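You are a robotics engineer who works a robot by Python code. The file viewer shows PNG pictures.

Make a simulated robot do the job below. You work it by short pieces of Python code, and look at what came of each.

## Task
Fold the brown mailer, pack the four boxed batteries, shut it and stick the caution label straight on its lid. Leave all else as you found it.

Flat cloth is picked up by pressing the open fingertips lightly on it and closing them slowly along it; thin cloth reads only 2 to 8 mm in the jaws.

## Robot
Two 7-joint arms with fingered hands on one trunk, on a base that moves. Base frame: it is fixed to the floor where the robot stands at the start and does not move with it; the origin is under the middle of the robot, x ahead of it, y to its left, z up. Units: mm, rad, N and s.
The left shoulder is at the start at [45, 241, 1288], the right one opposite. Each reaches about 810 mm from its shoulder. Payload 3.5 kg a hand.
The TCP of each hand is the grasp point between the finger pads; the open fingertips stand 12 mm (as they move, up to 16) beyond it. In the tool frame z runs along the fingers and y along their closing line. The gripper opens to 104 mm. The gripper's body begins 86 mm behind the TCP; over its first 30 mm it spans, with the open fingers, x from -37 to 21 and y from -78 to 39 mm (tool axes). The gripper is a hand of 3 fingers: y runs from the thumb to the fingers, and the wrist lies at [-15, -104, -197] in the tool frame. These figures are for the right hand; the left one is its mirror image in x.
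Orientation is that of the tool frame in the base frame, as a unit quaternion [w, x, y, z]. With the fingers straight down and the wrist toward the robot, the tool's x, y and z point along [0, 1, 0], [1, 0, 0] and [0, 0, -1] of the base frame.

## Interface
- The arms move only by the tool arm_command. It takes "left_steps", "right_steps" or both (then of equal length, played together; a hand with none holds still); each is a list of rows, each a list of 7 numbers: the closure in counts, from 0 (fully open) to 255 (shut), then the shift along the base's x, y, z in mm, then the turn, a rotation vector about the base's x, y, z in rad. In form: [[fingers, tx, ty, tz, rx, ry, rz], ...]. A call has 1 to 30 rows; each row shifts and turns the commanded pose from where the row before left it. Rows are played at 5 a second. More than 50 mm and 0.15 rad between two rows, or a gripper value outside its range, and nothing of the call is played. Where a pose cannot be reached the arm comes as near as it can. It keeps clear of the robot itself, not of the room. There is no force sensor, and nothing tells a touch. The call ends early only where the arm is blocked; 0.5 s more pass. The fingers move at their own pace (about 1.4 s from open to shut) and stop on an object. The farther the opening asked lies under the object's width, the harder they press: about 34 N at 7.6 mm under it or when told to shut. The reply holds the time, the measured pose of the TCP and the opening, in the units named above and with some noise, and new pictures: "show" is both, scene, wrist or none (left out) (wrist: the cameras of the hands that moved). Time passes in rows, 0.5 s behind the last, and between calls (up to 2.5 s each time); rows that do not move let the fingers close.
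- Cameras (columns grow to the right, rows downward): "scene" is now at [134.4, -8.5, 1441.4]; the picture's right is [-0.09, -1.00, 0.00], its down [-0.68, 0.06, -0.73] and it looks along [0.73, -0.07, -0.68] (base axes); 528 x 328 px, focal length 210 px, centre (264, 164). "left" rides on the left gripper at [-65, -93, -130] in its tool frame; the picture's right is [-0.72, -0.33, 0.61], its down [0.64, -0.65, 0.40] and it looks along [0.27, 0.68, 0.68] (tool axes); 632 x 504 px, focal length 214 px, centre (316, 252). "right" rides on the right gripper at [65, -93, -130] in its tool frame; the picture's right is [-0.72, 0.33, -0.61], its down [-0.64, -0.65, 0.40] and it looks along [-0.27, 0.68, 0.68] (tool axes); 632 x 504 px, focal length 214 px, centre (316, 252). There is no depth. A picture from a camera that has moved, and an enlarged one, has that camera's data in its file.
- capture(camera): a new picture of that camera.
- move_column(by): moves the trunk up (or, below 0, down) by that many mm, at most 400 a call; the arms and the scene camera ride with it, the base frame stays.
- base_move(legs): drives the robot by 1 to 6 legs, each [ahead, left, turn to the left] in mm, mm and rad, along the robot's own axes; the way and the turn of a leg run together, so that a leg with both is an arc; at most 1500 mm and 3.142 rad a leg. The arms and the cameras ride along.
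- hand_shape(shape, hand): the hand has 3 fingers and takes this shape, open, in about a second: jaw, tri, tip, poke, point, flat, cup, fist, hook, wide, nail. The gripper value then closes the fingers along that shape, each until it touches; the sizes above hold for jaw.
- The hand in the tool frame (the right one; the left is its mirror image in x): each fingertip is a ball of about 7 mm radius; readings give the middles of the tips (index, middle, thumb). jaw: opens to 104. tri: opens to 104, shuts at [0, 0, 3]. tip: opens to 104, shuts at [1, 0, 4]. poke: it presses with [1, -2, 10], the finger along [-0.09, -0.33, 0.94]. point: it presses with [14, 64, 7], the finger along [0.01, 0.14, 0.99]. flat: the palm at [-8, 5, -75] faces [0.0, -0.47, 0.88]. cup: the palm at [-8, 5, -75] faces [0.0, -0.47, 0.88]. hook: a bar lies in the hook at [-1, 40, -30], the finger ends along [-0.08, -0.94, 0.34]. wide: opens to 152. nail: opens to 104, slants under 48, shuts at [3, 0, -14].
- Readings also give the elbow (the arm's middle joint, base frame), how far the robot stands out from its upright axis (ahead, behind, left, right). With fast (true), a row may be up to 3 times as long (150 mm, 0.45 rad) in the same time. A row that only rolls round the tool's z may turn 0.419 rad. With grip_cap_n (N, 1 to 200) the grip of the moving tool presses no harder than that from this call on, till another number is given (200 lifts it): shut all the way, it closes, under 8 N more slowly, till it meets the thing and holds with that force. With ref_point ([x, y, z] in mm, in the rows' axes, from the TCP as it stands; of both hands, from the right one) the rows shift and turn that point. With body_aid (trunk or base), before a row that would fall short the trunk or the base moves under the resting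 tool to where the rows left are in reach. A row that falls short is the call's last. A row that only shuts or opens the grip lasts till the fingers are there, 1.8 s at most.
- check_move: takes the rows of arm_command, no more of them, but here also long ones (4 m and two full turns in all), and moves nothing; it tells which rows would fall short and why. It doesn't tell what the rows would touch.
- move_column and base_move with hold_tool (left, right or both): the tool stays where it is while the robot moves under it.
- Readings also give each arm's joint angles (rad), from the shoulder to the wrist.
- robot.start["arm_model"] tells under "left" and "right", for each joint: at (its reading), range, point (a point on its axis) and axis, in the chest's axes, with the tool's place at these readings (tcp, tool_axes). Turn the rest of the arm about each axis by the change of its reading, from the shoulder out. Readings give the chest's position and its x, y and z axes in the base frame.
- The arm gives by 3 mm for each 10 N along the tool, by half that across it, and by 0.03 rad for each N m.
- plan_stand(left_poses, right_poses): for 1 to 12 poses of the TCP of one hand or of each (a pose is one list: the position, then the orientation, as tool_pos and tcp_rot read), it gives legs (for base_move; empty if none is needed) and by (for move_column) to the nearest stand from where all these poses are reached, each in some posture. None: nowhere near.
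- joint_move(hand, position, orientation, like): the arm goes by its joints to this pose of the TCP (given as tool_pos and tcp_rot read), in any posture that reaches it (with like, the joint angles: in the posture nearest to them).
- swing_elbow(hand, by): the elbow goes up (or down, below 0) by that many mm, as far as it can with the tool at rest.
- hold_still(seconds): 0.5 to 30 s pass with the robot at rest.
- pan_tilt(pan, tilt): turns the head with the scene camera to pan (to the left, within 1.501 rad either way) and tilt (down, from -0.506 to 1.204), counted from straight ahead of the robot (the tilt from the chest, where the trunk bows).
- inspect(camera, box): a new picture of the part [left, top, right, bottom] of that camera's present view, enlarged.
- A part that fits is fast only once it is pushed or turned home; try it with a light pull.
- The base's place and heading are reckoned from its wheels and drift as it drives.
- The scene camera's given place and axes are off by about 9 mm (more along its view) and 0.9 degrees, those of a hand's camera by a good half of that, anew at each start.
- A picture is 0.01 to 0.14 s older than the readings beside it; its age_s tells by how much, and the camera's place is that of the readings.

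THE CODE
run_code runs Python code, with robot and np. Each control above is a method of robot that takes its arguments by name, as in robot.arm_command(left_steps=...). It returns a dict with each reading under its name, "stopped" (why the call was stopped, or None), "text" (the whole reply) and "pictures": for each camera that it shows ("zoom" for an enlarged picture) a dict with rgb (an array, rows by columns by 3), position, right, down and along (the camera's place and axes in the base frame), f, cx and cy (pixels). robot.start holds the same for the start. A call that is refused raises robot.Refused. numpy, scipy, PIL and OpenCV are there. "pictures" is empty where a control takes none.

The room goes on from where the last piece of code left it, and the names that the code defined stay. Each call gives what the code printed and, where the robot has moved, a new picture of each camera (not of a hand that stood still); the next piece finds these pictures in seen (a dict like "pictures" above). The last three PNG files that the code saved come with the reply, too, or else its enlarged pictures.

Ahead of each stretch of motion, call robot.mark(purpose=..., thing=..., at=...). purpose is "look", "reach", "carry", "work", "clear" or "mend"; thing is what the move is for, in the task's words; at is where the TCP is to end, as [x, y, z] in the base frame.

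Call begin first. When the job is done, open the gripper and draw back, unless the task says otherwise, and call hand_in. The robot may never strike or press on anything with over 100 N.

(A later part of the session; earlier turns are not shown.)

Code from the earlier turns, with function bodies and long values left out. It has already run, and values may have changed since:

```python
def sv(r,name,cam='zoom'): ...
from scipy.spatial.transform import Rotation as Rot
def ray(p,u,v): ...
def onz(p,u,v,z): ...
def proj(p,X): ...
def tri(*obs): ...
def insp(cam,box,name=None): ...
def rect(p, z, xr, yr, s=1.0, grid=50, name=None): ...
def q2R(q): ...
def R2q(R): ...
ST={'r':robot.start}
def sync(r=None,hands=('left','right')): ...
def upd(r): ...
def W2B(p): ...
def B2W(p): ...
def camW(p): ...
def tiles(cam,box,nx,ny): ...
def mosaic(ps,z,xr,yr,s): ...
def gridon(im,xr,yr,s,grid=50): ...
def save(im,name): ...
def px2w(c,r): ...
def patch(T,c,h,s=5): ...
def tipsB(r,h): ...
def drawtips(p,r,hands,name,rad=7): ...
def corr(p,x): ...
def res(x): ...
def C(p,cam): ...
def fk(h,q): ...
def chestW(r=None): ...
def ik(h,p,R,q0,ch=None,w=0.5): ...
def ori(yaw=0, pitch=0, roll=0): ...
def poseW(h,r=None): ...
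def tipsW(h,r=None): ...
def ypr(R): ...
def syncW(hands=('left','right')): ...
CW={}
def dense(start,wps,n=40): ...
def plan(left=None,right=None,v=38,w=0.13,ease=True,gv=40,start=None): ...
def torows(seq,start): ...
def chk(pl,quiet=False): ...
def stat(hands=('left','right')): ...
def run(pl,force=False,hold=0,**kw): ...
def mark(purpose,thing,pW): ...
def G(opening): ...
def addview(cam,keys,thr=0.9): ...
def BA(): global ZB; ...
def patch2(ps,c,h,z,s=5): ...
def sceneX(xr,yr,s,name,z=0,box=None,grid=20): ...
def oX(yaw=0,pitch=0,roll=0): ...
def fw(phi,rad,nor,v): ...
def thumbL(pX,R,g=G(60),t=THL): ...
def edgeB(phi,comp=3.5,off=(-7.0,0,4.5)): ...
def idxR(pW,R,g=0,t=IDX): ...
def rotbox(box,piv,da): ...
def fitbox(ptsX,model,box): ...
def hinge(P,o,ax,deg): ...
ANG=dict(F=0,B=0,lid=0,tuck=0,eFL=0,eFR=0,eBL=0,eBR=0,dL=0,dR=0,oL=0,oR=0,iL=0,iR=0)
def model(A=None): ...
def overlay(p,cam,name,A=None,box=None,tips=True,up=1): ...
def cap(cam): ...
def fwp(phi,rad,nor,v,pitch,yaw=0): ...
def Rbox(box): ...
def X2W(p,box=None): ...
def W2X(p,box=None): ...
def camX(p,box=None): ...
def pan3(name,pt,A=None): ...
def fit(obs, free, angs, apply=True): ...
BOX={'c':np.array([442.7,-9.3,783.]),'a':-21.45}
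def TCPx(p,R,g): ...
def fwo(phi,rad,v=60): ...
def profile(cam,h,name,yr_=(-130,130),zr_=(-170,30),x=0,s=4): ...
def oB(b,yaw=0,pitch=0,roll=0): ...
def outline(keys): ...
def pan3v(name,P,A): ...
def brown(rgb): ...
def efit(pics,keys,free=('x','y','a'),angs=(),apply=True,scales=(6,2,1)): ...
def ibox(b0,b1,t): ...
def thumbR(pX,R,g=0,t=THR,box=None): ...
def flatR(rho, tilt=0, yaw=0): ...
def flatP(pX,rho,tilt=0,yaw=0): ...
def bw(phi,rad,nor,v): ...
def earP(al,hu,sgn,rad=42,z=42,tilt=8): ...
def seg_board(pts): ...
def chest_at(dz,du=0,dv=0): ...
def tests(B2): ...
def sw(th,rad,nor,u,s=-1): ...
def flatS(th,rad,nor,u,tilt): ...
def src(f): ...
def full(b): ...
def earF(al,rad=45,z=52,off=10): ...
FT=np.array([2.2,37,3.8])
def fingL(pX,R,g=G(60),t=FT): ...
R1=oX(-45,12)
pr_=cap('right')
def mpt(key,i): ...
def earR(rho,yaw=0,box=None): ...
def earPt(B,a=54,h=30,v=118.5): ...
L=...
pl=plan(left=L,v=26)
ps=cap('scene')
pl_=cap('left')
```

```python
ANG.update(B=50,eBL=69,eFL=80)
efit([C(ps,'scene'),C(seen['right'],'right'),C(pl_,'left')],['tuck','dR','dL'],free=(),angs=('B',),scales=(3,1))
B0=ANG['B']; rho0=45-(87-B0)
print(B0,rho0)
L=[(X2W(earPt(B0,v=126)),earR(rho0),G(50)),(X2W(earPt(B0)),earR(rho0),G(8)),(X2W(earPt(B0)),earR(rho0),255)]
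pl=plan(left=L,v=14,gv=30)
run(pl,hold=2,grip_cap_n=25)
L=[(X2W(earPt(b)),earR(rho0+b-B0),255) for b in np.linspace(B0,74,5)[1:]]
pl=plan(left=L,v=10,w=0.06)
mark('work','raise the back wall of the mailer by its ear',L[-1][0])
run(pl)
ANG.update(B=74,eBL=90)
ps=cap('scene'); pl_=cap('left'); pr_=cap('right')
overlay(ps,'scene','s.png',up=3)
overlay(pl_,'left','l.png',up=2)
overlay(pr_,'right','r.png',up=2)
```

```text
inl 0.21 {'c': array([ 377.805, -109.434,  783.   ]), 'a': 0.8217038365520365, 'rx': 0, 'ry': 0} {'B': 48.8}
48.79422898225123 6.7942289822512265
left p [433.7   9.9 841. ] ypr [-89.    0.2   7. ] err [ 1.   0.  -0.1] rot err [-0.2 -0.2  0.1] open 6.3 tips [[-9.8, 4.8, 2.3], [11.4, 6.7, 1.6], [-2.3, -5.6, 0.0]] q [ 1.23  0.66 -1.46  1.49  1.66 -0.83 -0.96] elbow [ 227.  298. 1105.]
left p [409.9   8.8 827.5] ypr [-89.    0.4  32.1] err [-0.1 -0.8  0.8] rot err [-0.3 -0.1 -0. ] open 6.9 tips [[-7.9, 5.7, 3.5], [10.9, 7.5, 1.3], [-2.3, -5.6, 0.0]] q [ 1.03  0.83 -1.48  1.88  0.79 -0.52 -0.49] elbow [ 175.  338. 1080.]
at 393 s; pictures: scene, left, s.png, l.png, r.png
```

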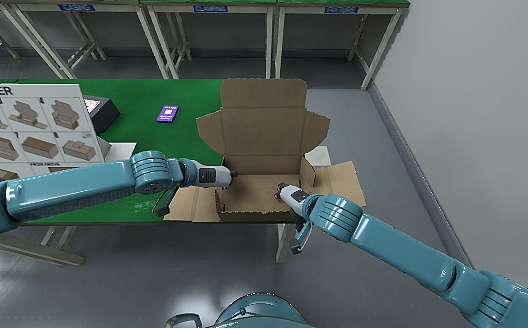

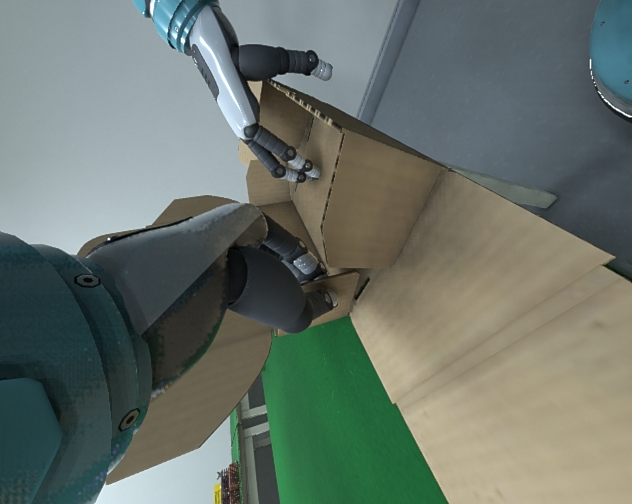

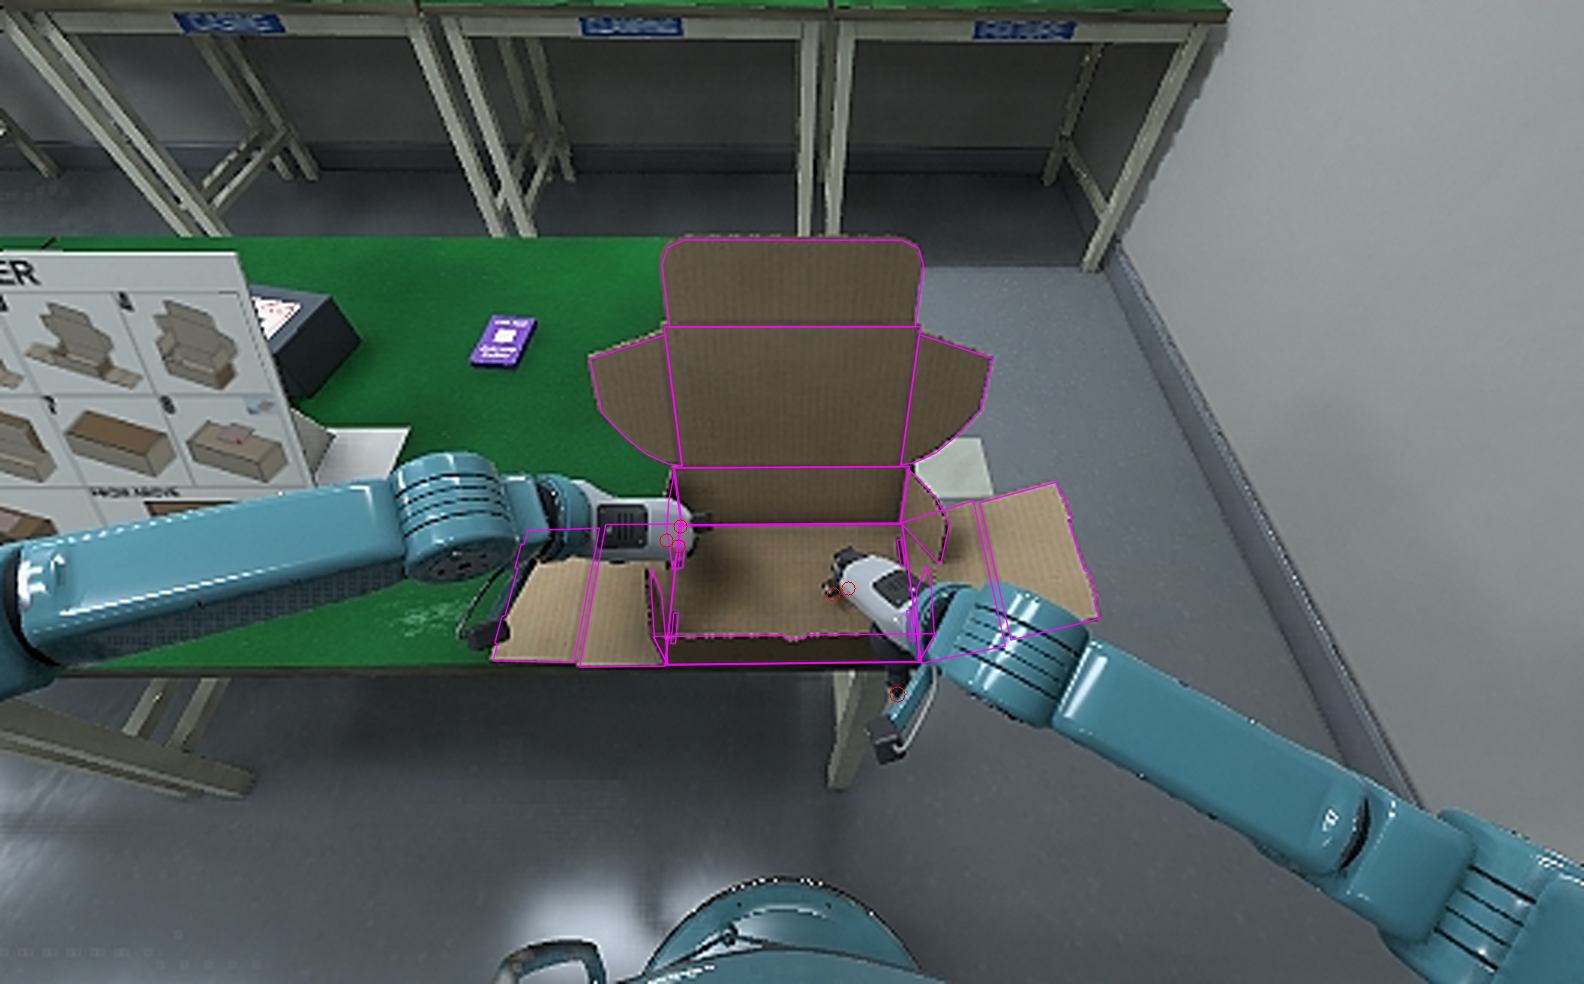

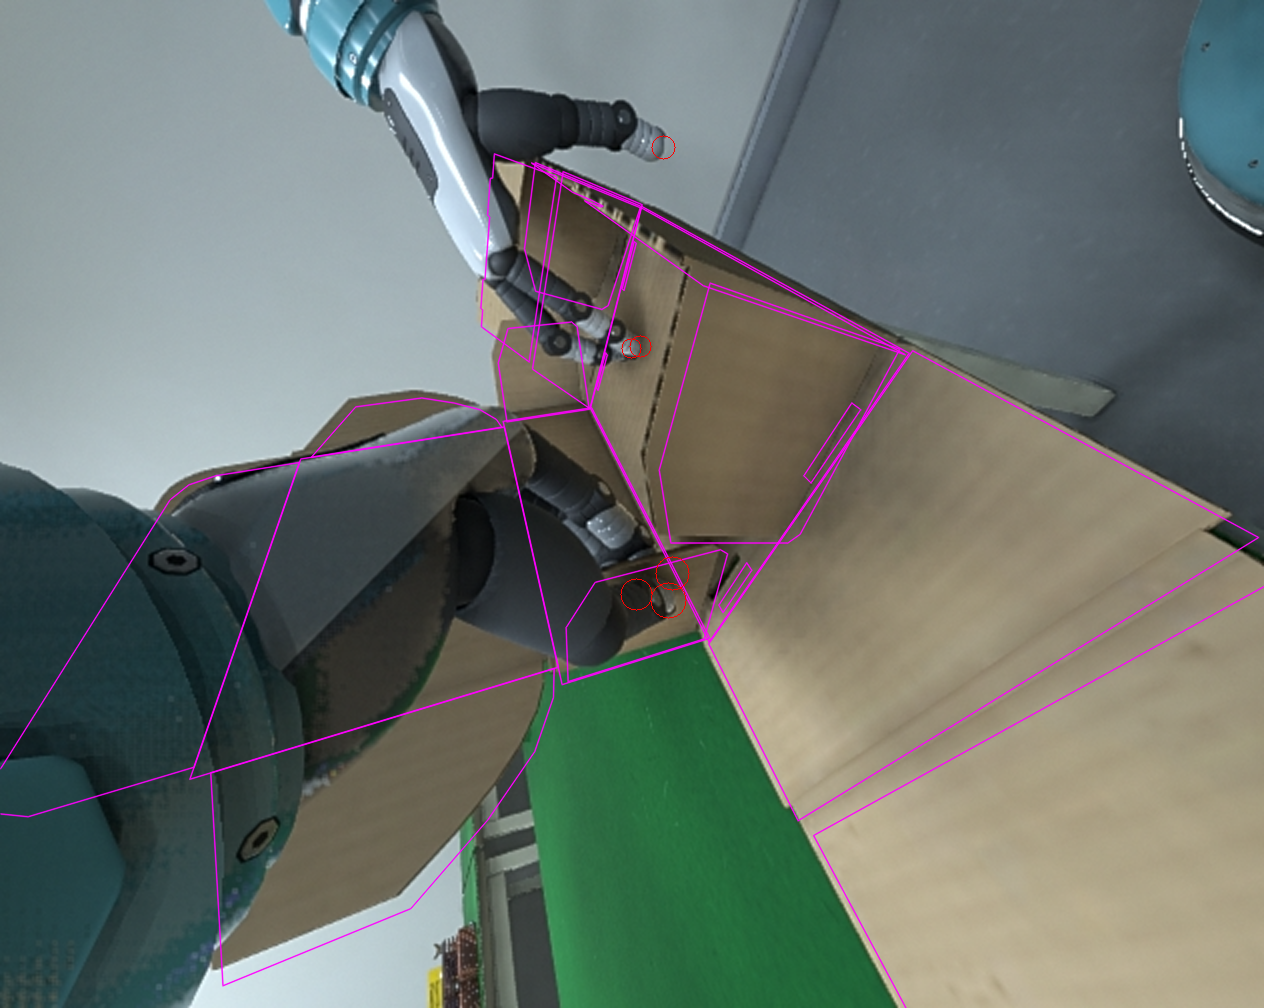

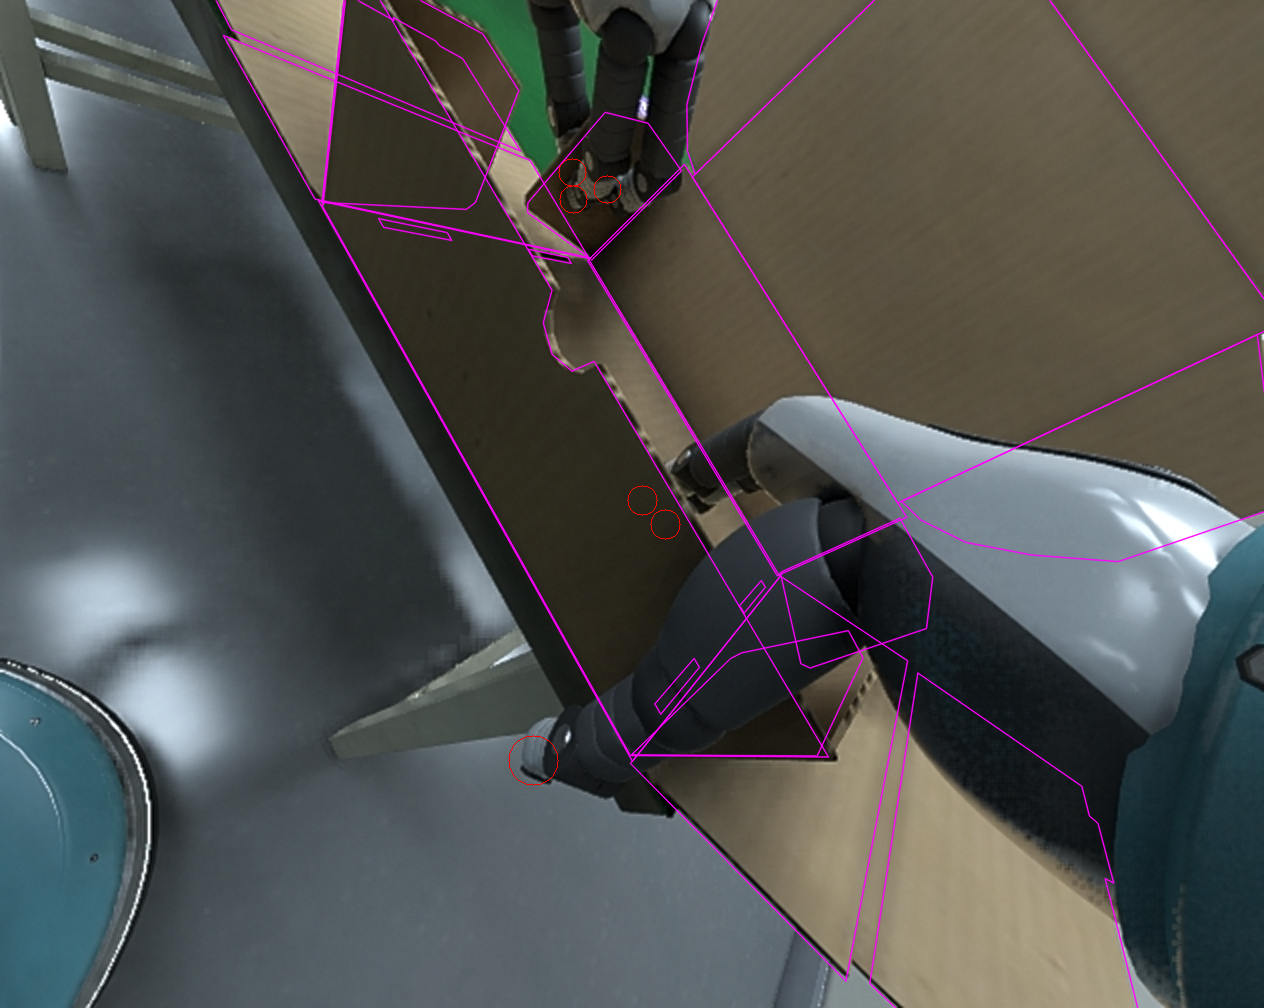

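```python
def opn(g): return 104*(1-g/255)
def fingS(s,z,u,yaw,pitch,op=104,side=-1):
    # finger-pair centre at (s outward from side crease, z, u); side -1 right hand/right wall, +1 left
    R=oX(-side*yaw,pitch)
    t=np.array([2.4*side,(op+13.5)/2,3.6])
    return (X2W([u,side*(120.5+s),z])-R.apply(t),R,G(op))
def arc(r,a): return r*np.cos(np.radians(a)),r*np.sin(np.radians(a))
p0=W2X(CW['right'][0]); print(p0)
Rw=[(X2W(p0+[-4,0,40]),oX(26),0),(X2W(p0+[-4,-4,92]),oX(28,3),0),
    fingS(60,135,-25,42,18),fingS(150,120,-28,55,38),fingS(160,72,-28,60,50),fingS(135,50,-25,60,52)]
Rw2=[fingS(*arc(140,30),-24,62,52),fingS(*arc(138,45),-20,67,52),fingS(*arc(138,62),-14,76,50),fingS(*arc(138,80),-8,85,47)]
pl=plan(right=Rw+Rw2,v=36)
print(len(pl['right'])); print(chk(pl))
q=np.array(ST['r']['right_joint angles'])
for p,R,g in Rw+Rw2:
    o=ik('right',p,R,q); 
    print(W2X(p).round(), W2X(p+R.apply([-15,-104,-197])).round(), [np.round(x,2) for x in o] if isinstance(o,tuple) else np.round(o,2))
    q=o[0] if isinstance(o,tuple) else o
```

```text
[-62.651 -69.613   5.   ]
19
check: every row is in reach
right fingertips at the last pose, as now bent (base frame): [[577.0, -740.0, 920.0], [594.0, -737.0, 919.0], [594.0, -817.0, 838.0]]
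True
[-67. -70.  45.] [-154. -129.  242.] [array([ 0.45,  0.56, -0.96,  2.19,  0.23, -1.35,  0.66]), np.float64(0.0), array([[  -6.95, -275.87, 1215.16],
       [  -6.91, -342.87, 1215.16],
       [  18.56, -390.81, 1142.7 ],
       [  97.66, -482.59,  967.47],
       [ 150.93, -405.65,  970.68],
       [ 225.79, -240.54, 1025.21],
       [ 255.33, -225.6 ,  981.28]])]
[-67. -74.  97.] [-160. -140.  288.] [array([ 0.51,  0.59, -0.91,  2.33,  0.3 , -1.43,  0.65]), np.float64(0.0), array([[  -6.95, -275.87, 1215.16],
       [  -6.91, -342.87, 1215.16],
       [  21.72, -393.56, 1145.81],
       [ 109.64, -492.91,  979.13],
       [ 159.06, -415.06,  995.42],
       [ 219.1 , -252.42, 1071.48],
       [ 250.06, -235.38, 1029.33]])]
[ -69. -217.  120.] [-178. -335.  275.] [array([ 0.44,  1.44, -0.93,  2.33,  0.57, -0.32,  0.56]), np.float64(0.0), array([[  -6.95, -275.87, 1215.16],
       [  -6.91, -342.87, 1215.16],
       [  -3.13, -432.67, 1204.17],
       [  29.27, -639.04, 1162.38],
       [  97.01, -590.37, 1119.83],
       [ 204.67, -447.2 , 1058.56],
       [ 237.71, -416.58, 1027.  ]])]
[ -58. -309.   87.] [-162. -484.  178.] [array([ 0.4 ,  1.43, -1.07,  1.7 ,  0.23,  0.72,  0.72]), np.float64(0.0), array([[  -6.95, -275.87, 1215.16],
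       [  -6.91, -342.87, 1215.16],
       [  -3.35, -432.54, 1203.11],
       [  25.25, -638.07, 1154.9 ],
       [  90.9 , -643.54, 1088.36],
       [ 222.47, -596.07,  960.78],
       [ 252.32, -552.11,  946.54]])]
[ -50. -314.   29.] [-146. -510.   76.] [array([ 0.43,  1.1 , -1.1 ,  1.17,  0.15,  1.17,  0.68]), np.float64(0.0), array([[  -6.95, -275.87, 1215.16],
       [  -6.91, -342.87, 1215.16],
       [   5.62, -423.77, 1176.48],
       [  54.25, -600.84, 1068.46],
       [ 110.63, -626.89,  998.39],
       [ 238.75, -622.37,  859.09],
       [ 265.53, -574.41,  856.2 ]])]
[ -47. -288.    6.] [-143. -485.   45.] [array([ 0.43,  1.  , -1.11,  1.09,  0.15,  1.19,  0.64]), np.float64(0.0), array([[  -6.95, -275.87, 1215.16],
       [  -6.91, -342.87, 1215.16],
       [   8.19, -418.89, 1168.34],
       [  62.25, -582.12, 1042.57],
       [ 116.53, -605.95,  970.08],
       [ 241.4 , -597.32,  828.06],
       [ 268.21, -549.3 ,  827.09]])]
[ -44. -275.   26.] [-134. -476.   65.] [array([ 0.45,  1.04, -1.11,  1.2 ,  0.13,  1.13,  0.67]), np.float64(0.0), array([[  -6.95, -275.87, 1215.16],
       [  -6.91, -342.87, 1215.16],
       [   7.92, -421.15, 1172.13],
       [  61.81, -590.65, 1054.88],
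       [ 120.4 , -608.57,  984.07],
       [ 250.37, -587.42,  848.06],
       [ 275.49, -538.5 ,  847.08]])]
[ -37. -253.   54.] [-109. -461.   93.] [array([ 0.53,  1.07, -1.13,  1.3 ,  0.06,  1.1 ,  0.75]), np.float64(0.0), array([[  -6.95, -275.87, 1215.16],
       [  -6.91, -342.87, 1215.16],
       [  10.53, -422.3 , 1175.34],
       [  71.46, -594.94, 1066.41],
       [ 136.45, -606.48,  999.99],
       [ 275.  , -572.12,  875.64],
       [ 295.76, -521.19,  874.66]])]
[ -26. -224.   79.] [ -64. -439.  126.] [array([ 0.69,  1.04, -1.2 ,  1.32, -0.09,  1.11,  0.92]), np.float64(0.0), array([[  -6.95, -275.87, 1215.16],
       [  -6.91, -342.87, 1215.16],
       [  18.03, -421.09, 1176.98],
       [  97.58, -589.94, 1074.28],
       [ 170.32, -595.71, 1015.59],
       [ 319.8 , -549.69,  908.93],
       [ 332.33, -496.21,  906.04]])]
[ -14. -187.   95.] [ -18. -402.  154.] [array([ 0.86,  0.96, -1.27,  1.31, -0.24,  1.13,  1.08]), np.float64(0.0), array([[  -6.95, -275.87, 1215.16],
       [  -6.91, -342.87, 1215.16],
       [  28.24, -417.06, 1176.97],
       [ 131.67, -574.24, 1077.06],
       [ 210.12, -572.71, 1025.96],
       [ 365.69, -512.38,  936.52],
       [ 369.68, -457.82,  930.76]])]
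at 396 s; pictures: scene
```

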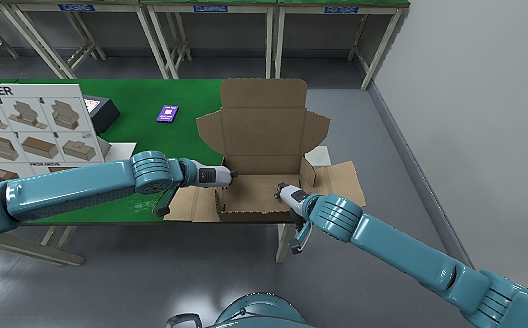

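```python
mark('reach','right side wall of the mailer',Rw[-1][0])
run(plan(right=Rw,v=40))
mark('work','raise the right side wall of the mailer',Rw2[-1][0])
run(plan(right=Rw2,v=26))
ANG.update(oR=72,iR=22,eBR=85,eFR=88,F=78)
ps=cap('scene'); pl_=cap('left'); pr_=cap('right')
overlay(ps,'scene','s.png',up=3)
overlay(pl_,'left','l.png',up=2)
overlay(pr_,'right','r.png',up=2)
```

```text
right p [ 334.7 -398.1  788.4] ypr [61.2 52.1  0. ] err [-0.6  0.1 -0.5] rot err [ 0.1 -0.1  0.3] open 103.7 tips [[5.8, 58.7, 2.7], [-11.0, 58.4, 3.7], [0.7, -60.1, 2.2]] q [ 0.09  0.52  0.13  1.08  2.17 -1.44 -1.96] elbow [  14. -494.  953.]
right p [ 365.8 -297.8  879.2] ypr [86.2 47.  -0.2] err [-0.6 -1.4  0.8] rot err [ 0.  -0.2  0.4] open 103.3 tips [[7.1, 58.3, 3.0], [-11.0, 58.4, 3.7], [0.2, -60.7, 2.2]] q [ 0.39  0.55 -0.16  1.3   2.04 -1.5  -1.61] elbow [  93. -500.  973.]
at 403 s; pictures: scene, right, s.png, l.png, r.png
```

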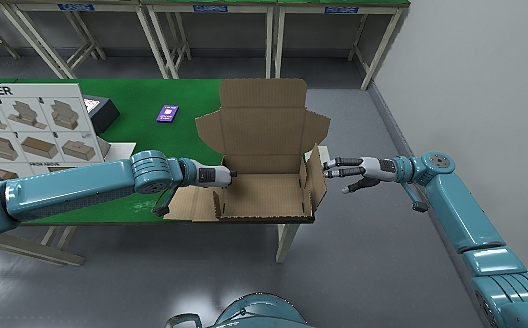

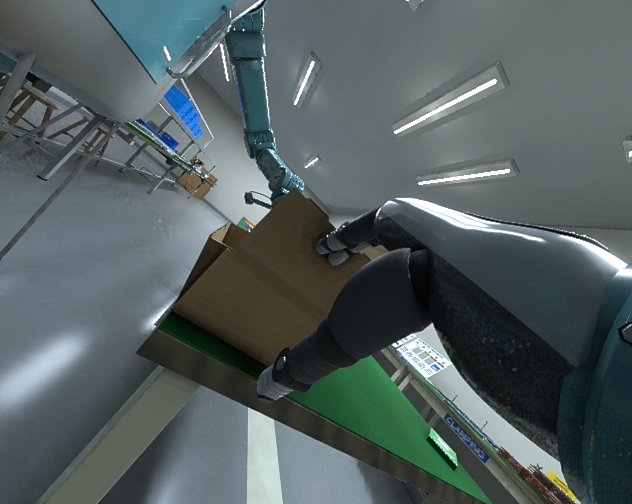

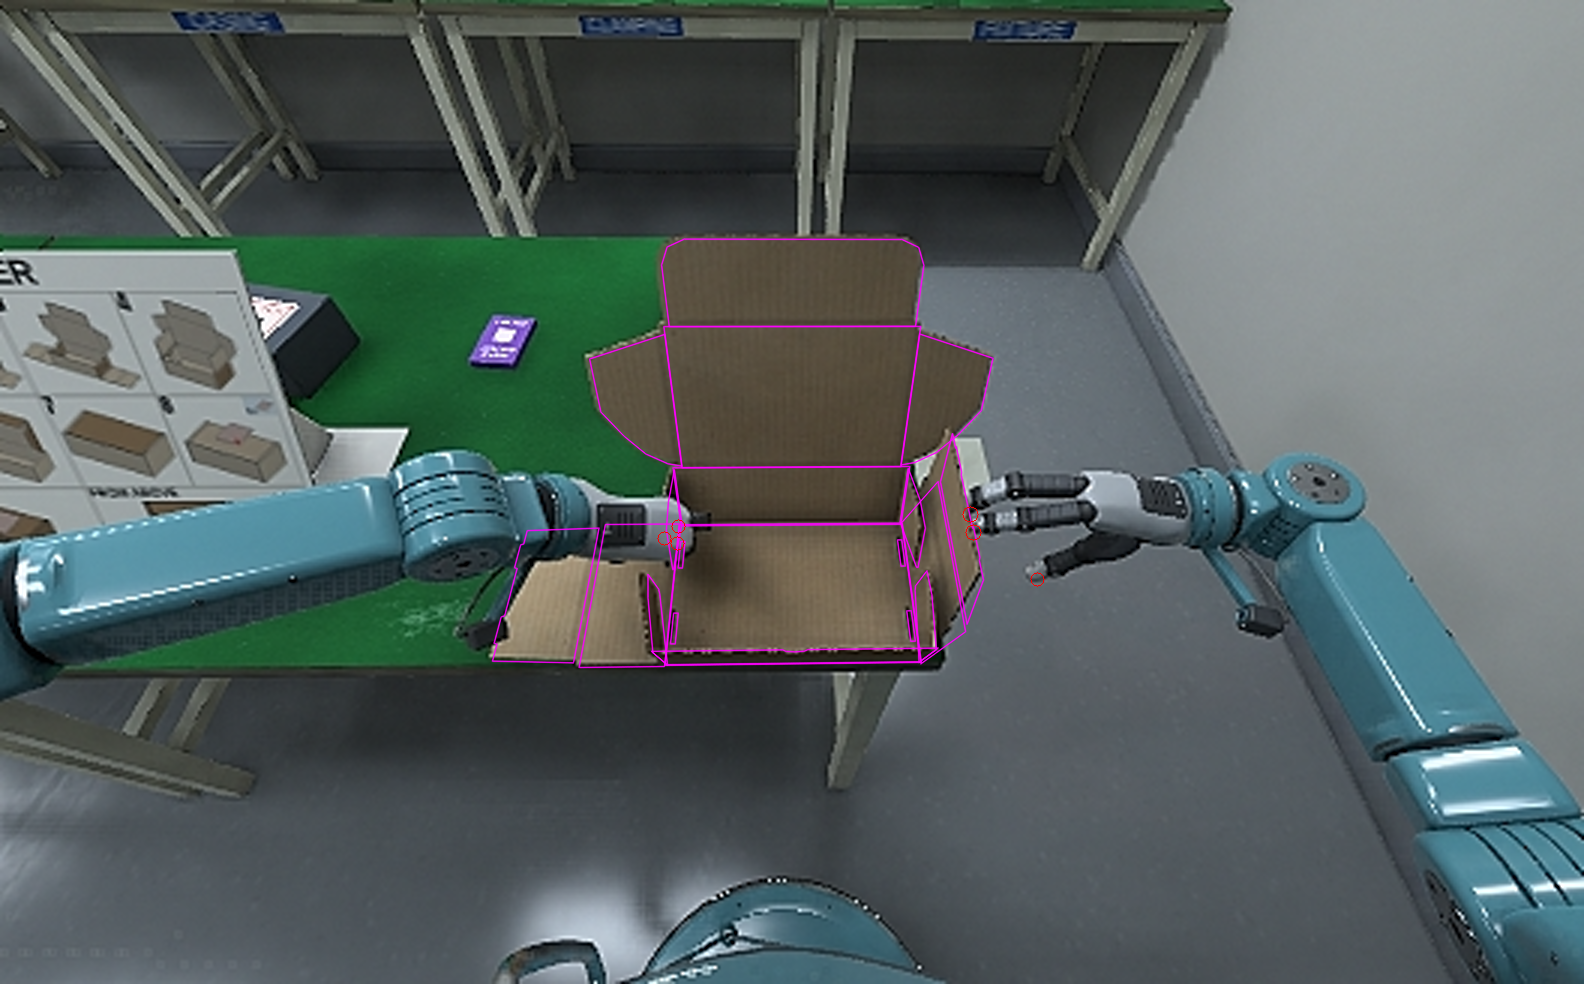

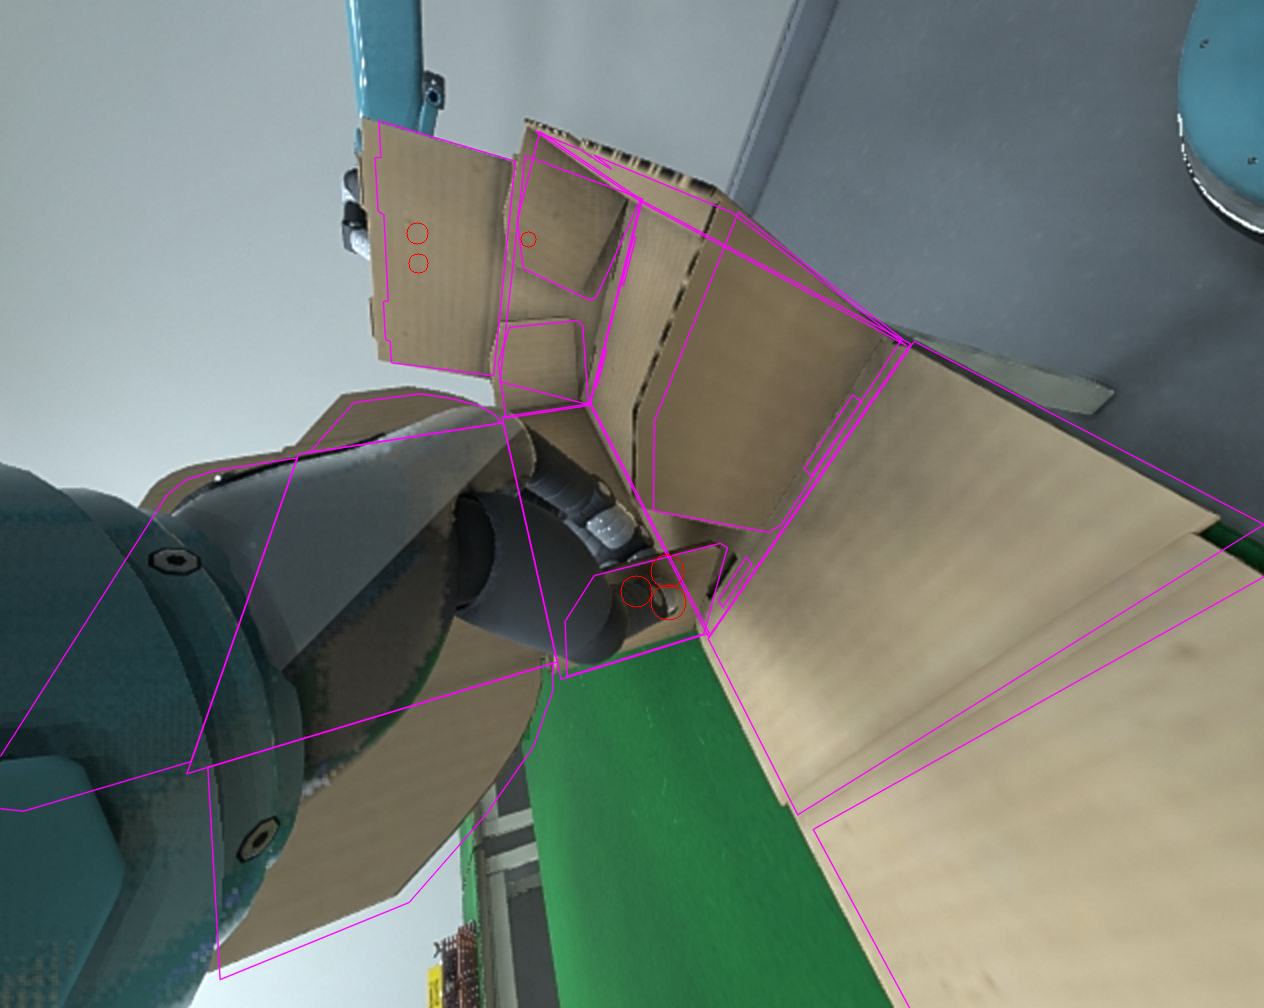

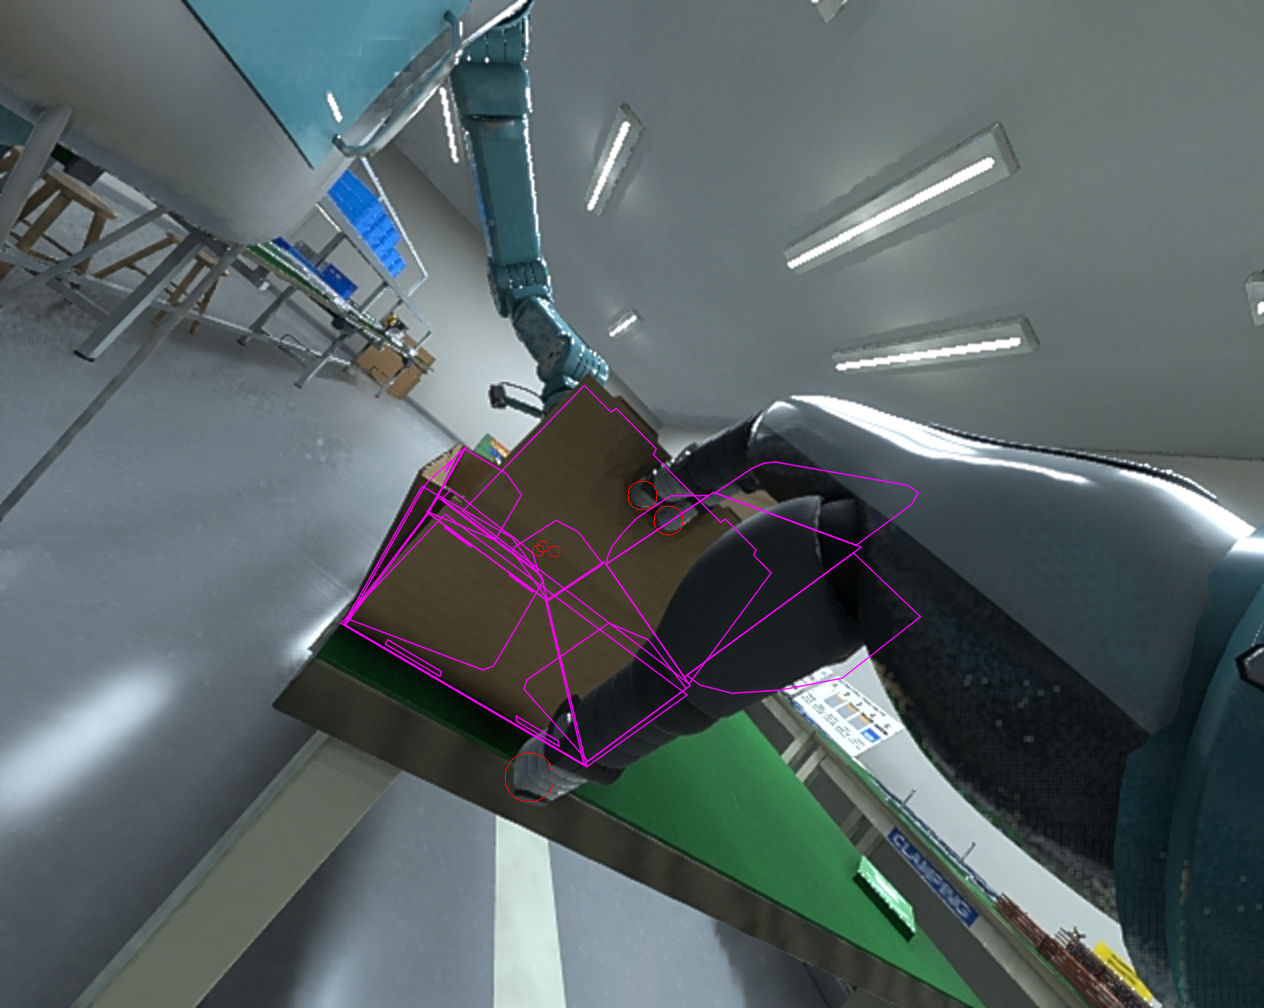

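```python
L=[(X2W(earPt(b)),earR(rho0+b-B0),255) for b in (80,87)]
mark('work','raise the back wall of the mailer by its ear',L[-1][0])
run(plan(left=L,v=8,w=0.06))
ANG.update(B=86,F=84)
ps=cap('scene'); pl_=cap('left'); pr_=cap('right')
overlay(ps,'scene','s.png',up=3)
overlay(pl_,'left','l.png',up=2)
z=insp('scene',[200,120,345,230]); overlay(z,'scene','z.png',up=1)
```

```text
left p [402.2   9.3 814.9] ypr [-89.4   0.1  44.8] err [ 1.  -0.1 -0.9] rot err [-0.1  0.2 -0.3] open 6.5 tips [[-5.7, 6.5, 2.2], [10.9, 7.5, 1.3], [-1.8, -6.4, 0.0]] q [ 0.76  0.84 -1.32  1.94  0.3  -0.48 -0.37] elbow [ 132.  344. 1042.]
at 405 s; pictures: scene, left, s.png, l.png, z.png
```

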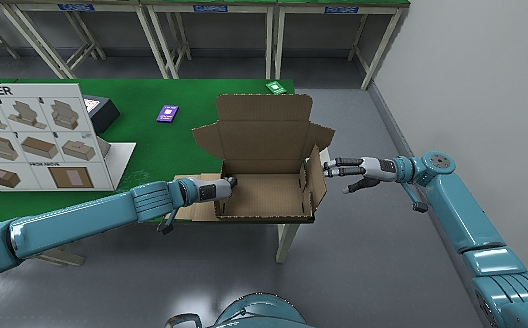

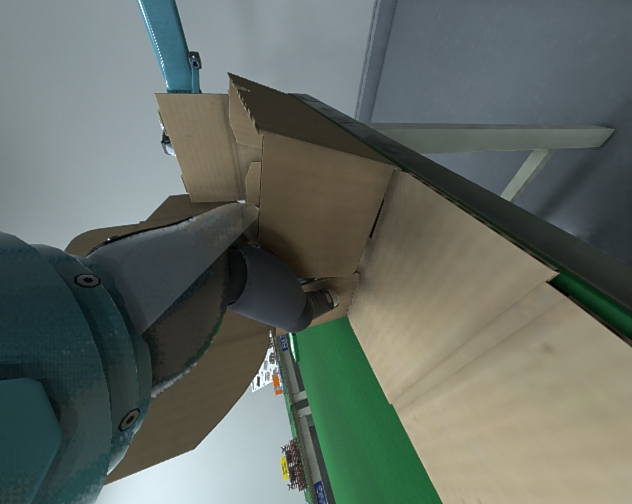

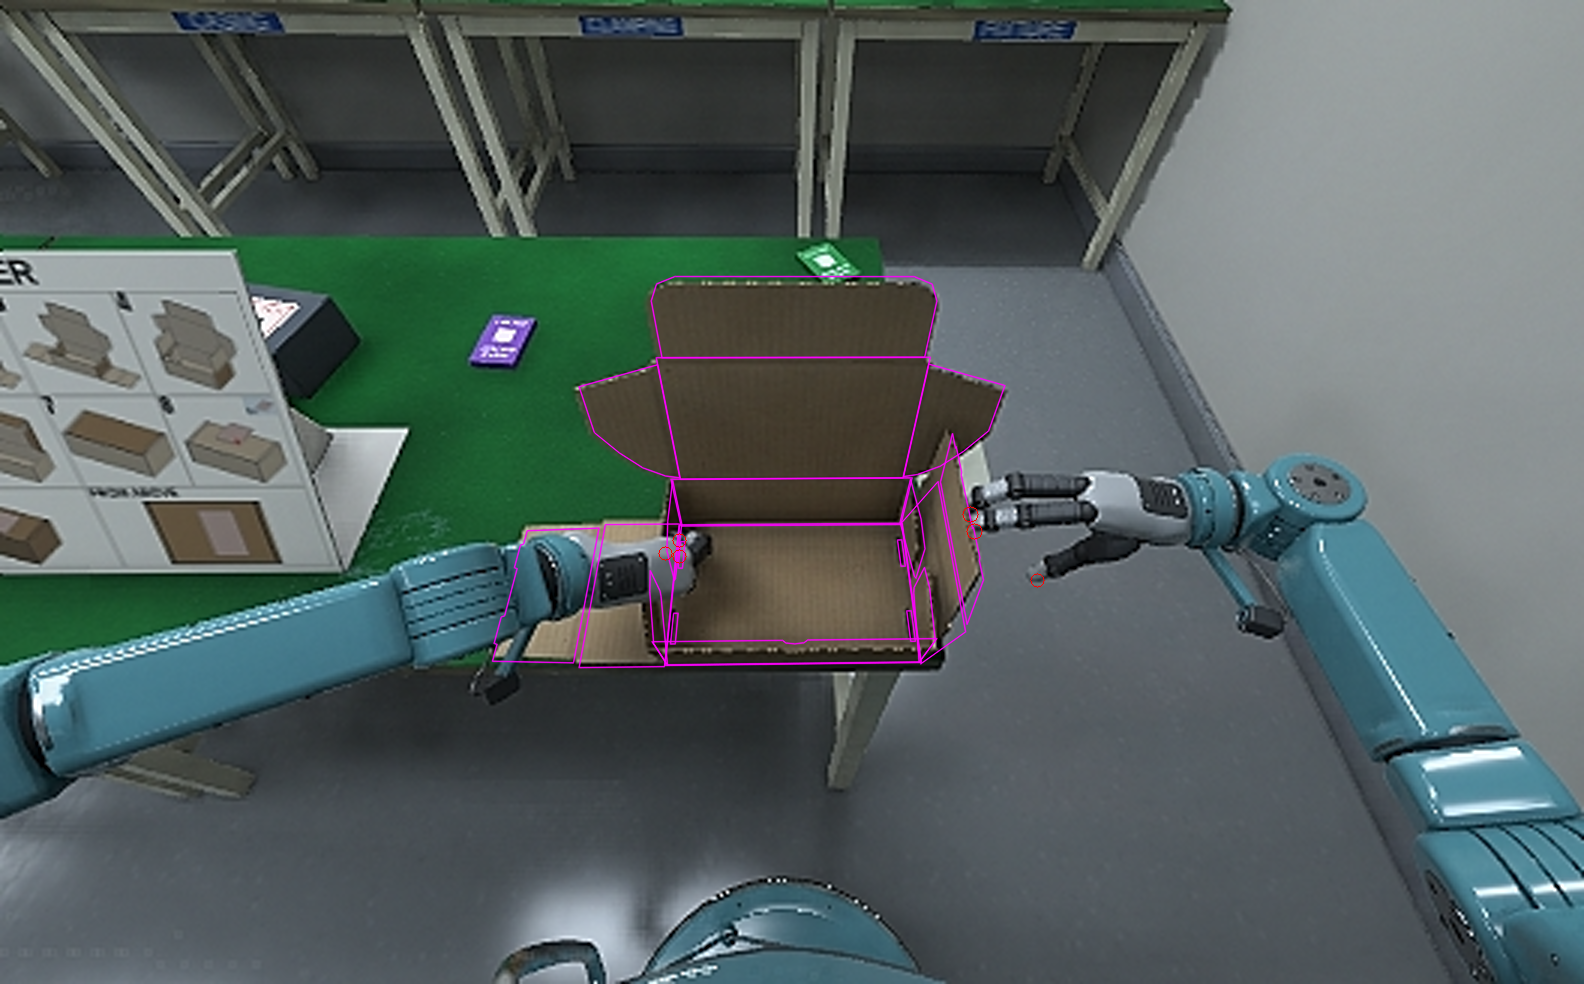

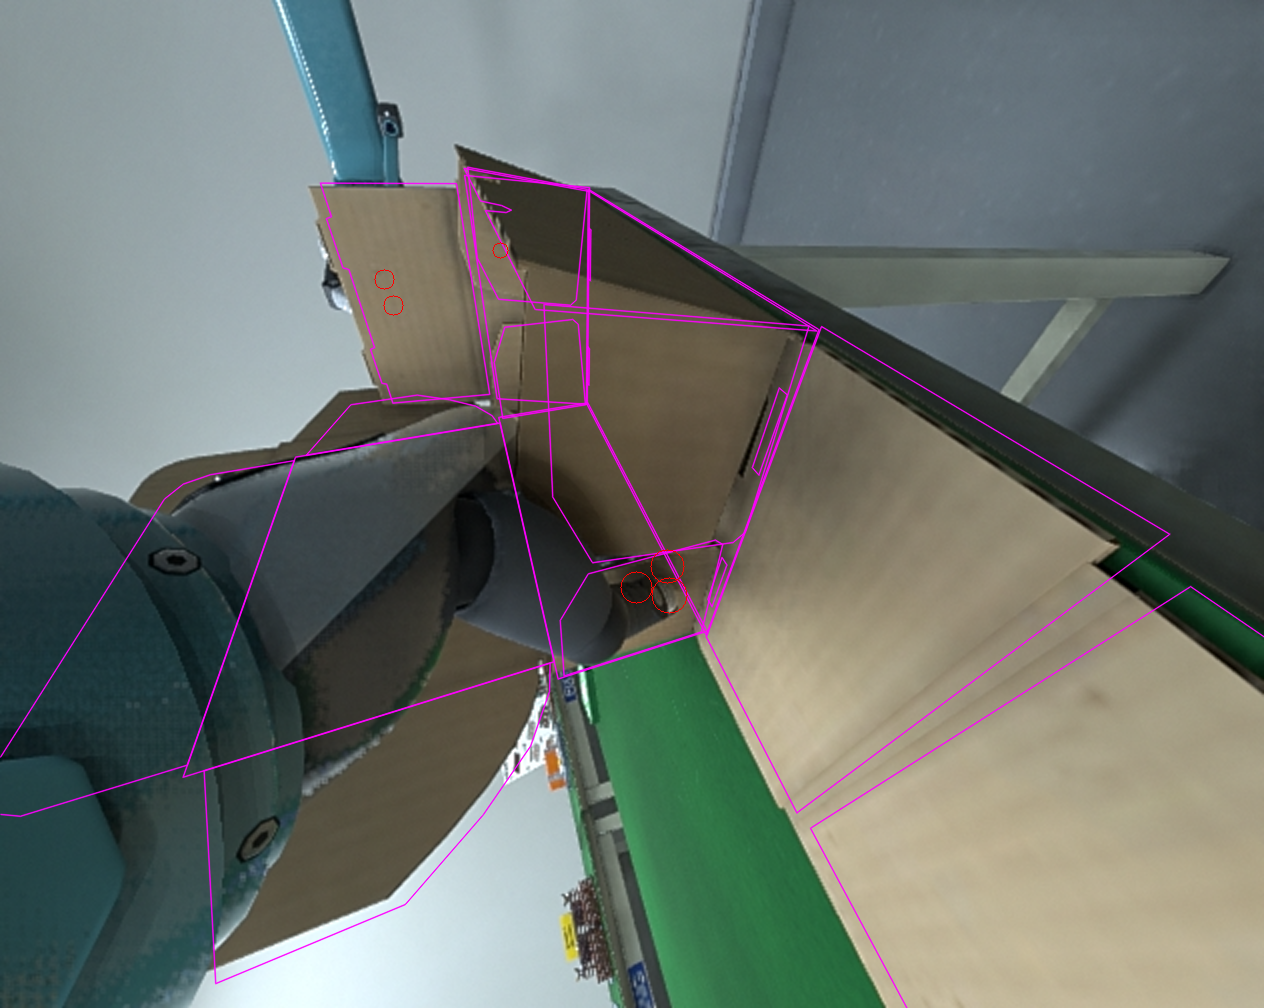

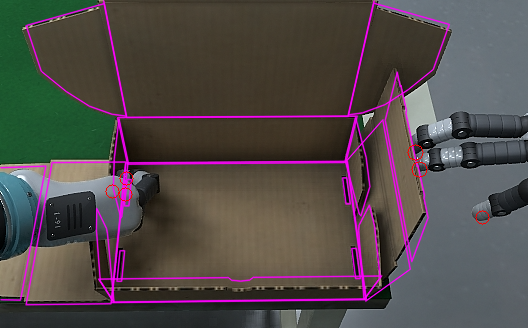

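```python
ANG.update(B=87.5,F=78,eBR=88,eFR=88)
z=insp('scene',[200,120,345,230]); save(np.array(z['rgb']),'z0.png') if False else None
import PIL.Image as I
I.fromarray(z['rgb']).resize((z['rgb'].shape[1]*3,z['rgb'].shape[0]*3),I.BICUBIC).save('z0.png')
overlay(z,'scene','z.png',up=3)
overlay(pr_,'right','r.png',up=2)
```

```text
at 405 s; pictures: z0.png, z.png, r.png
```

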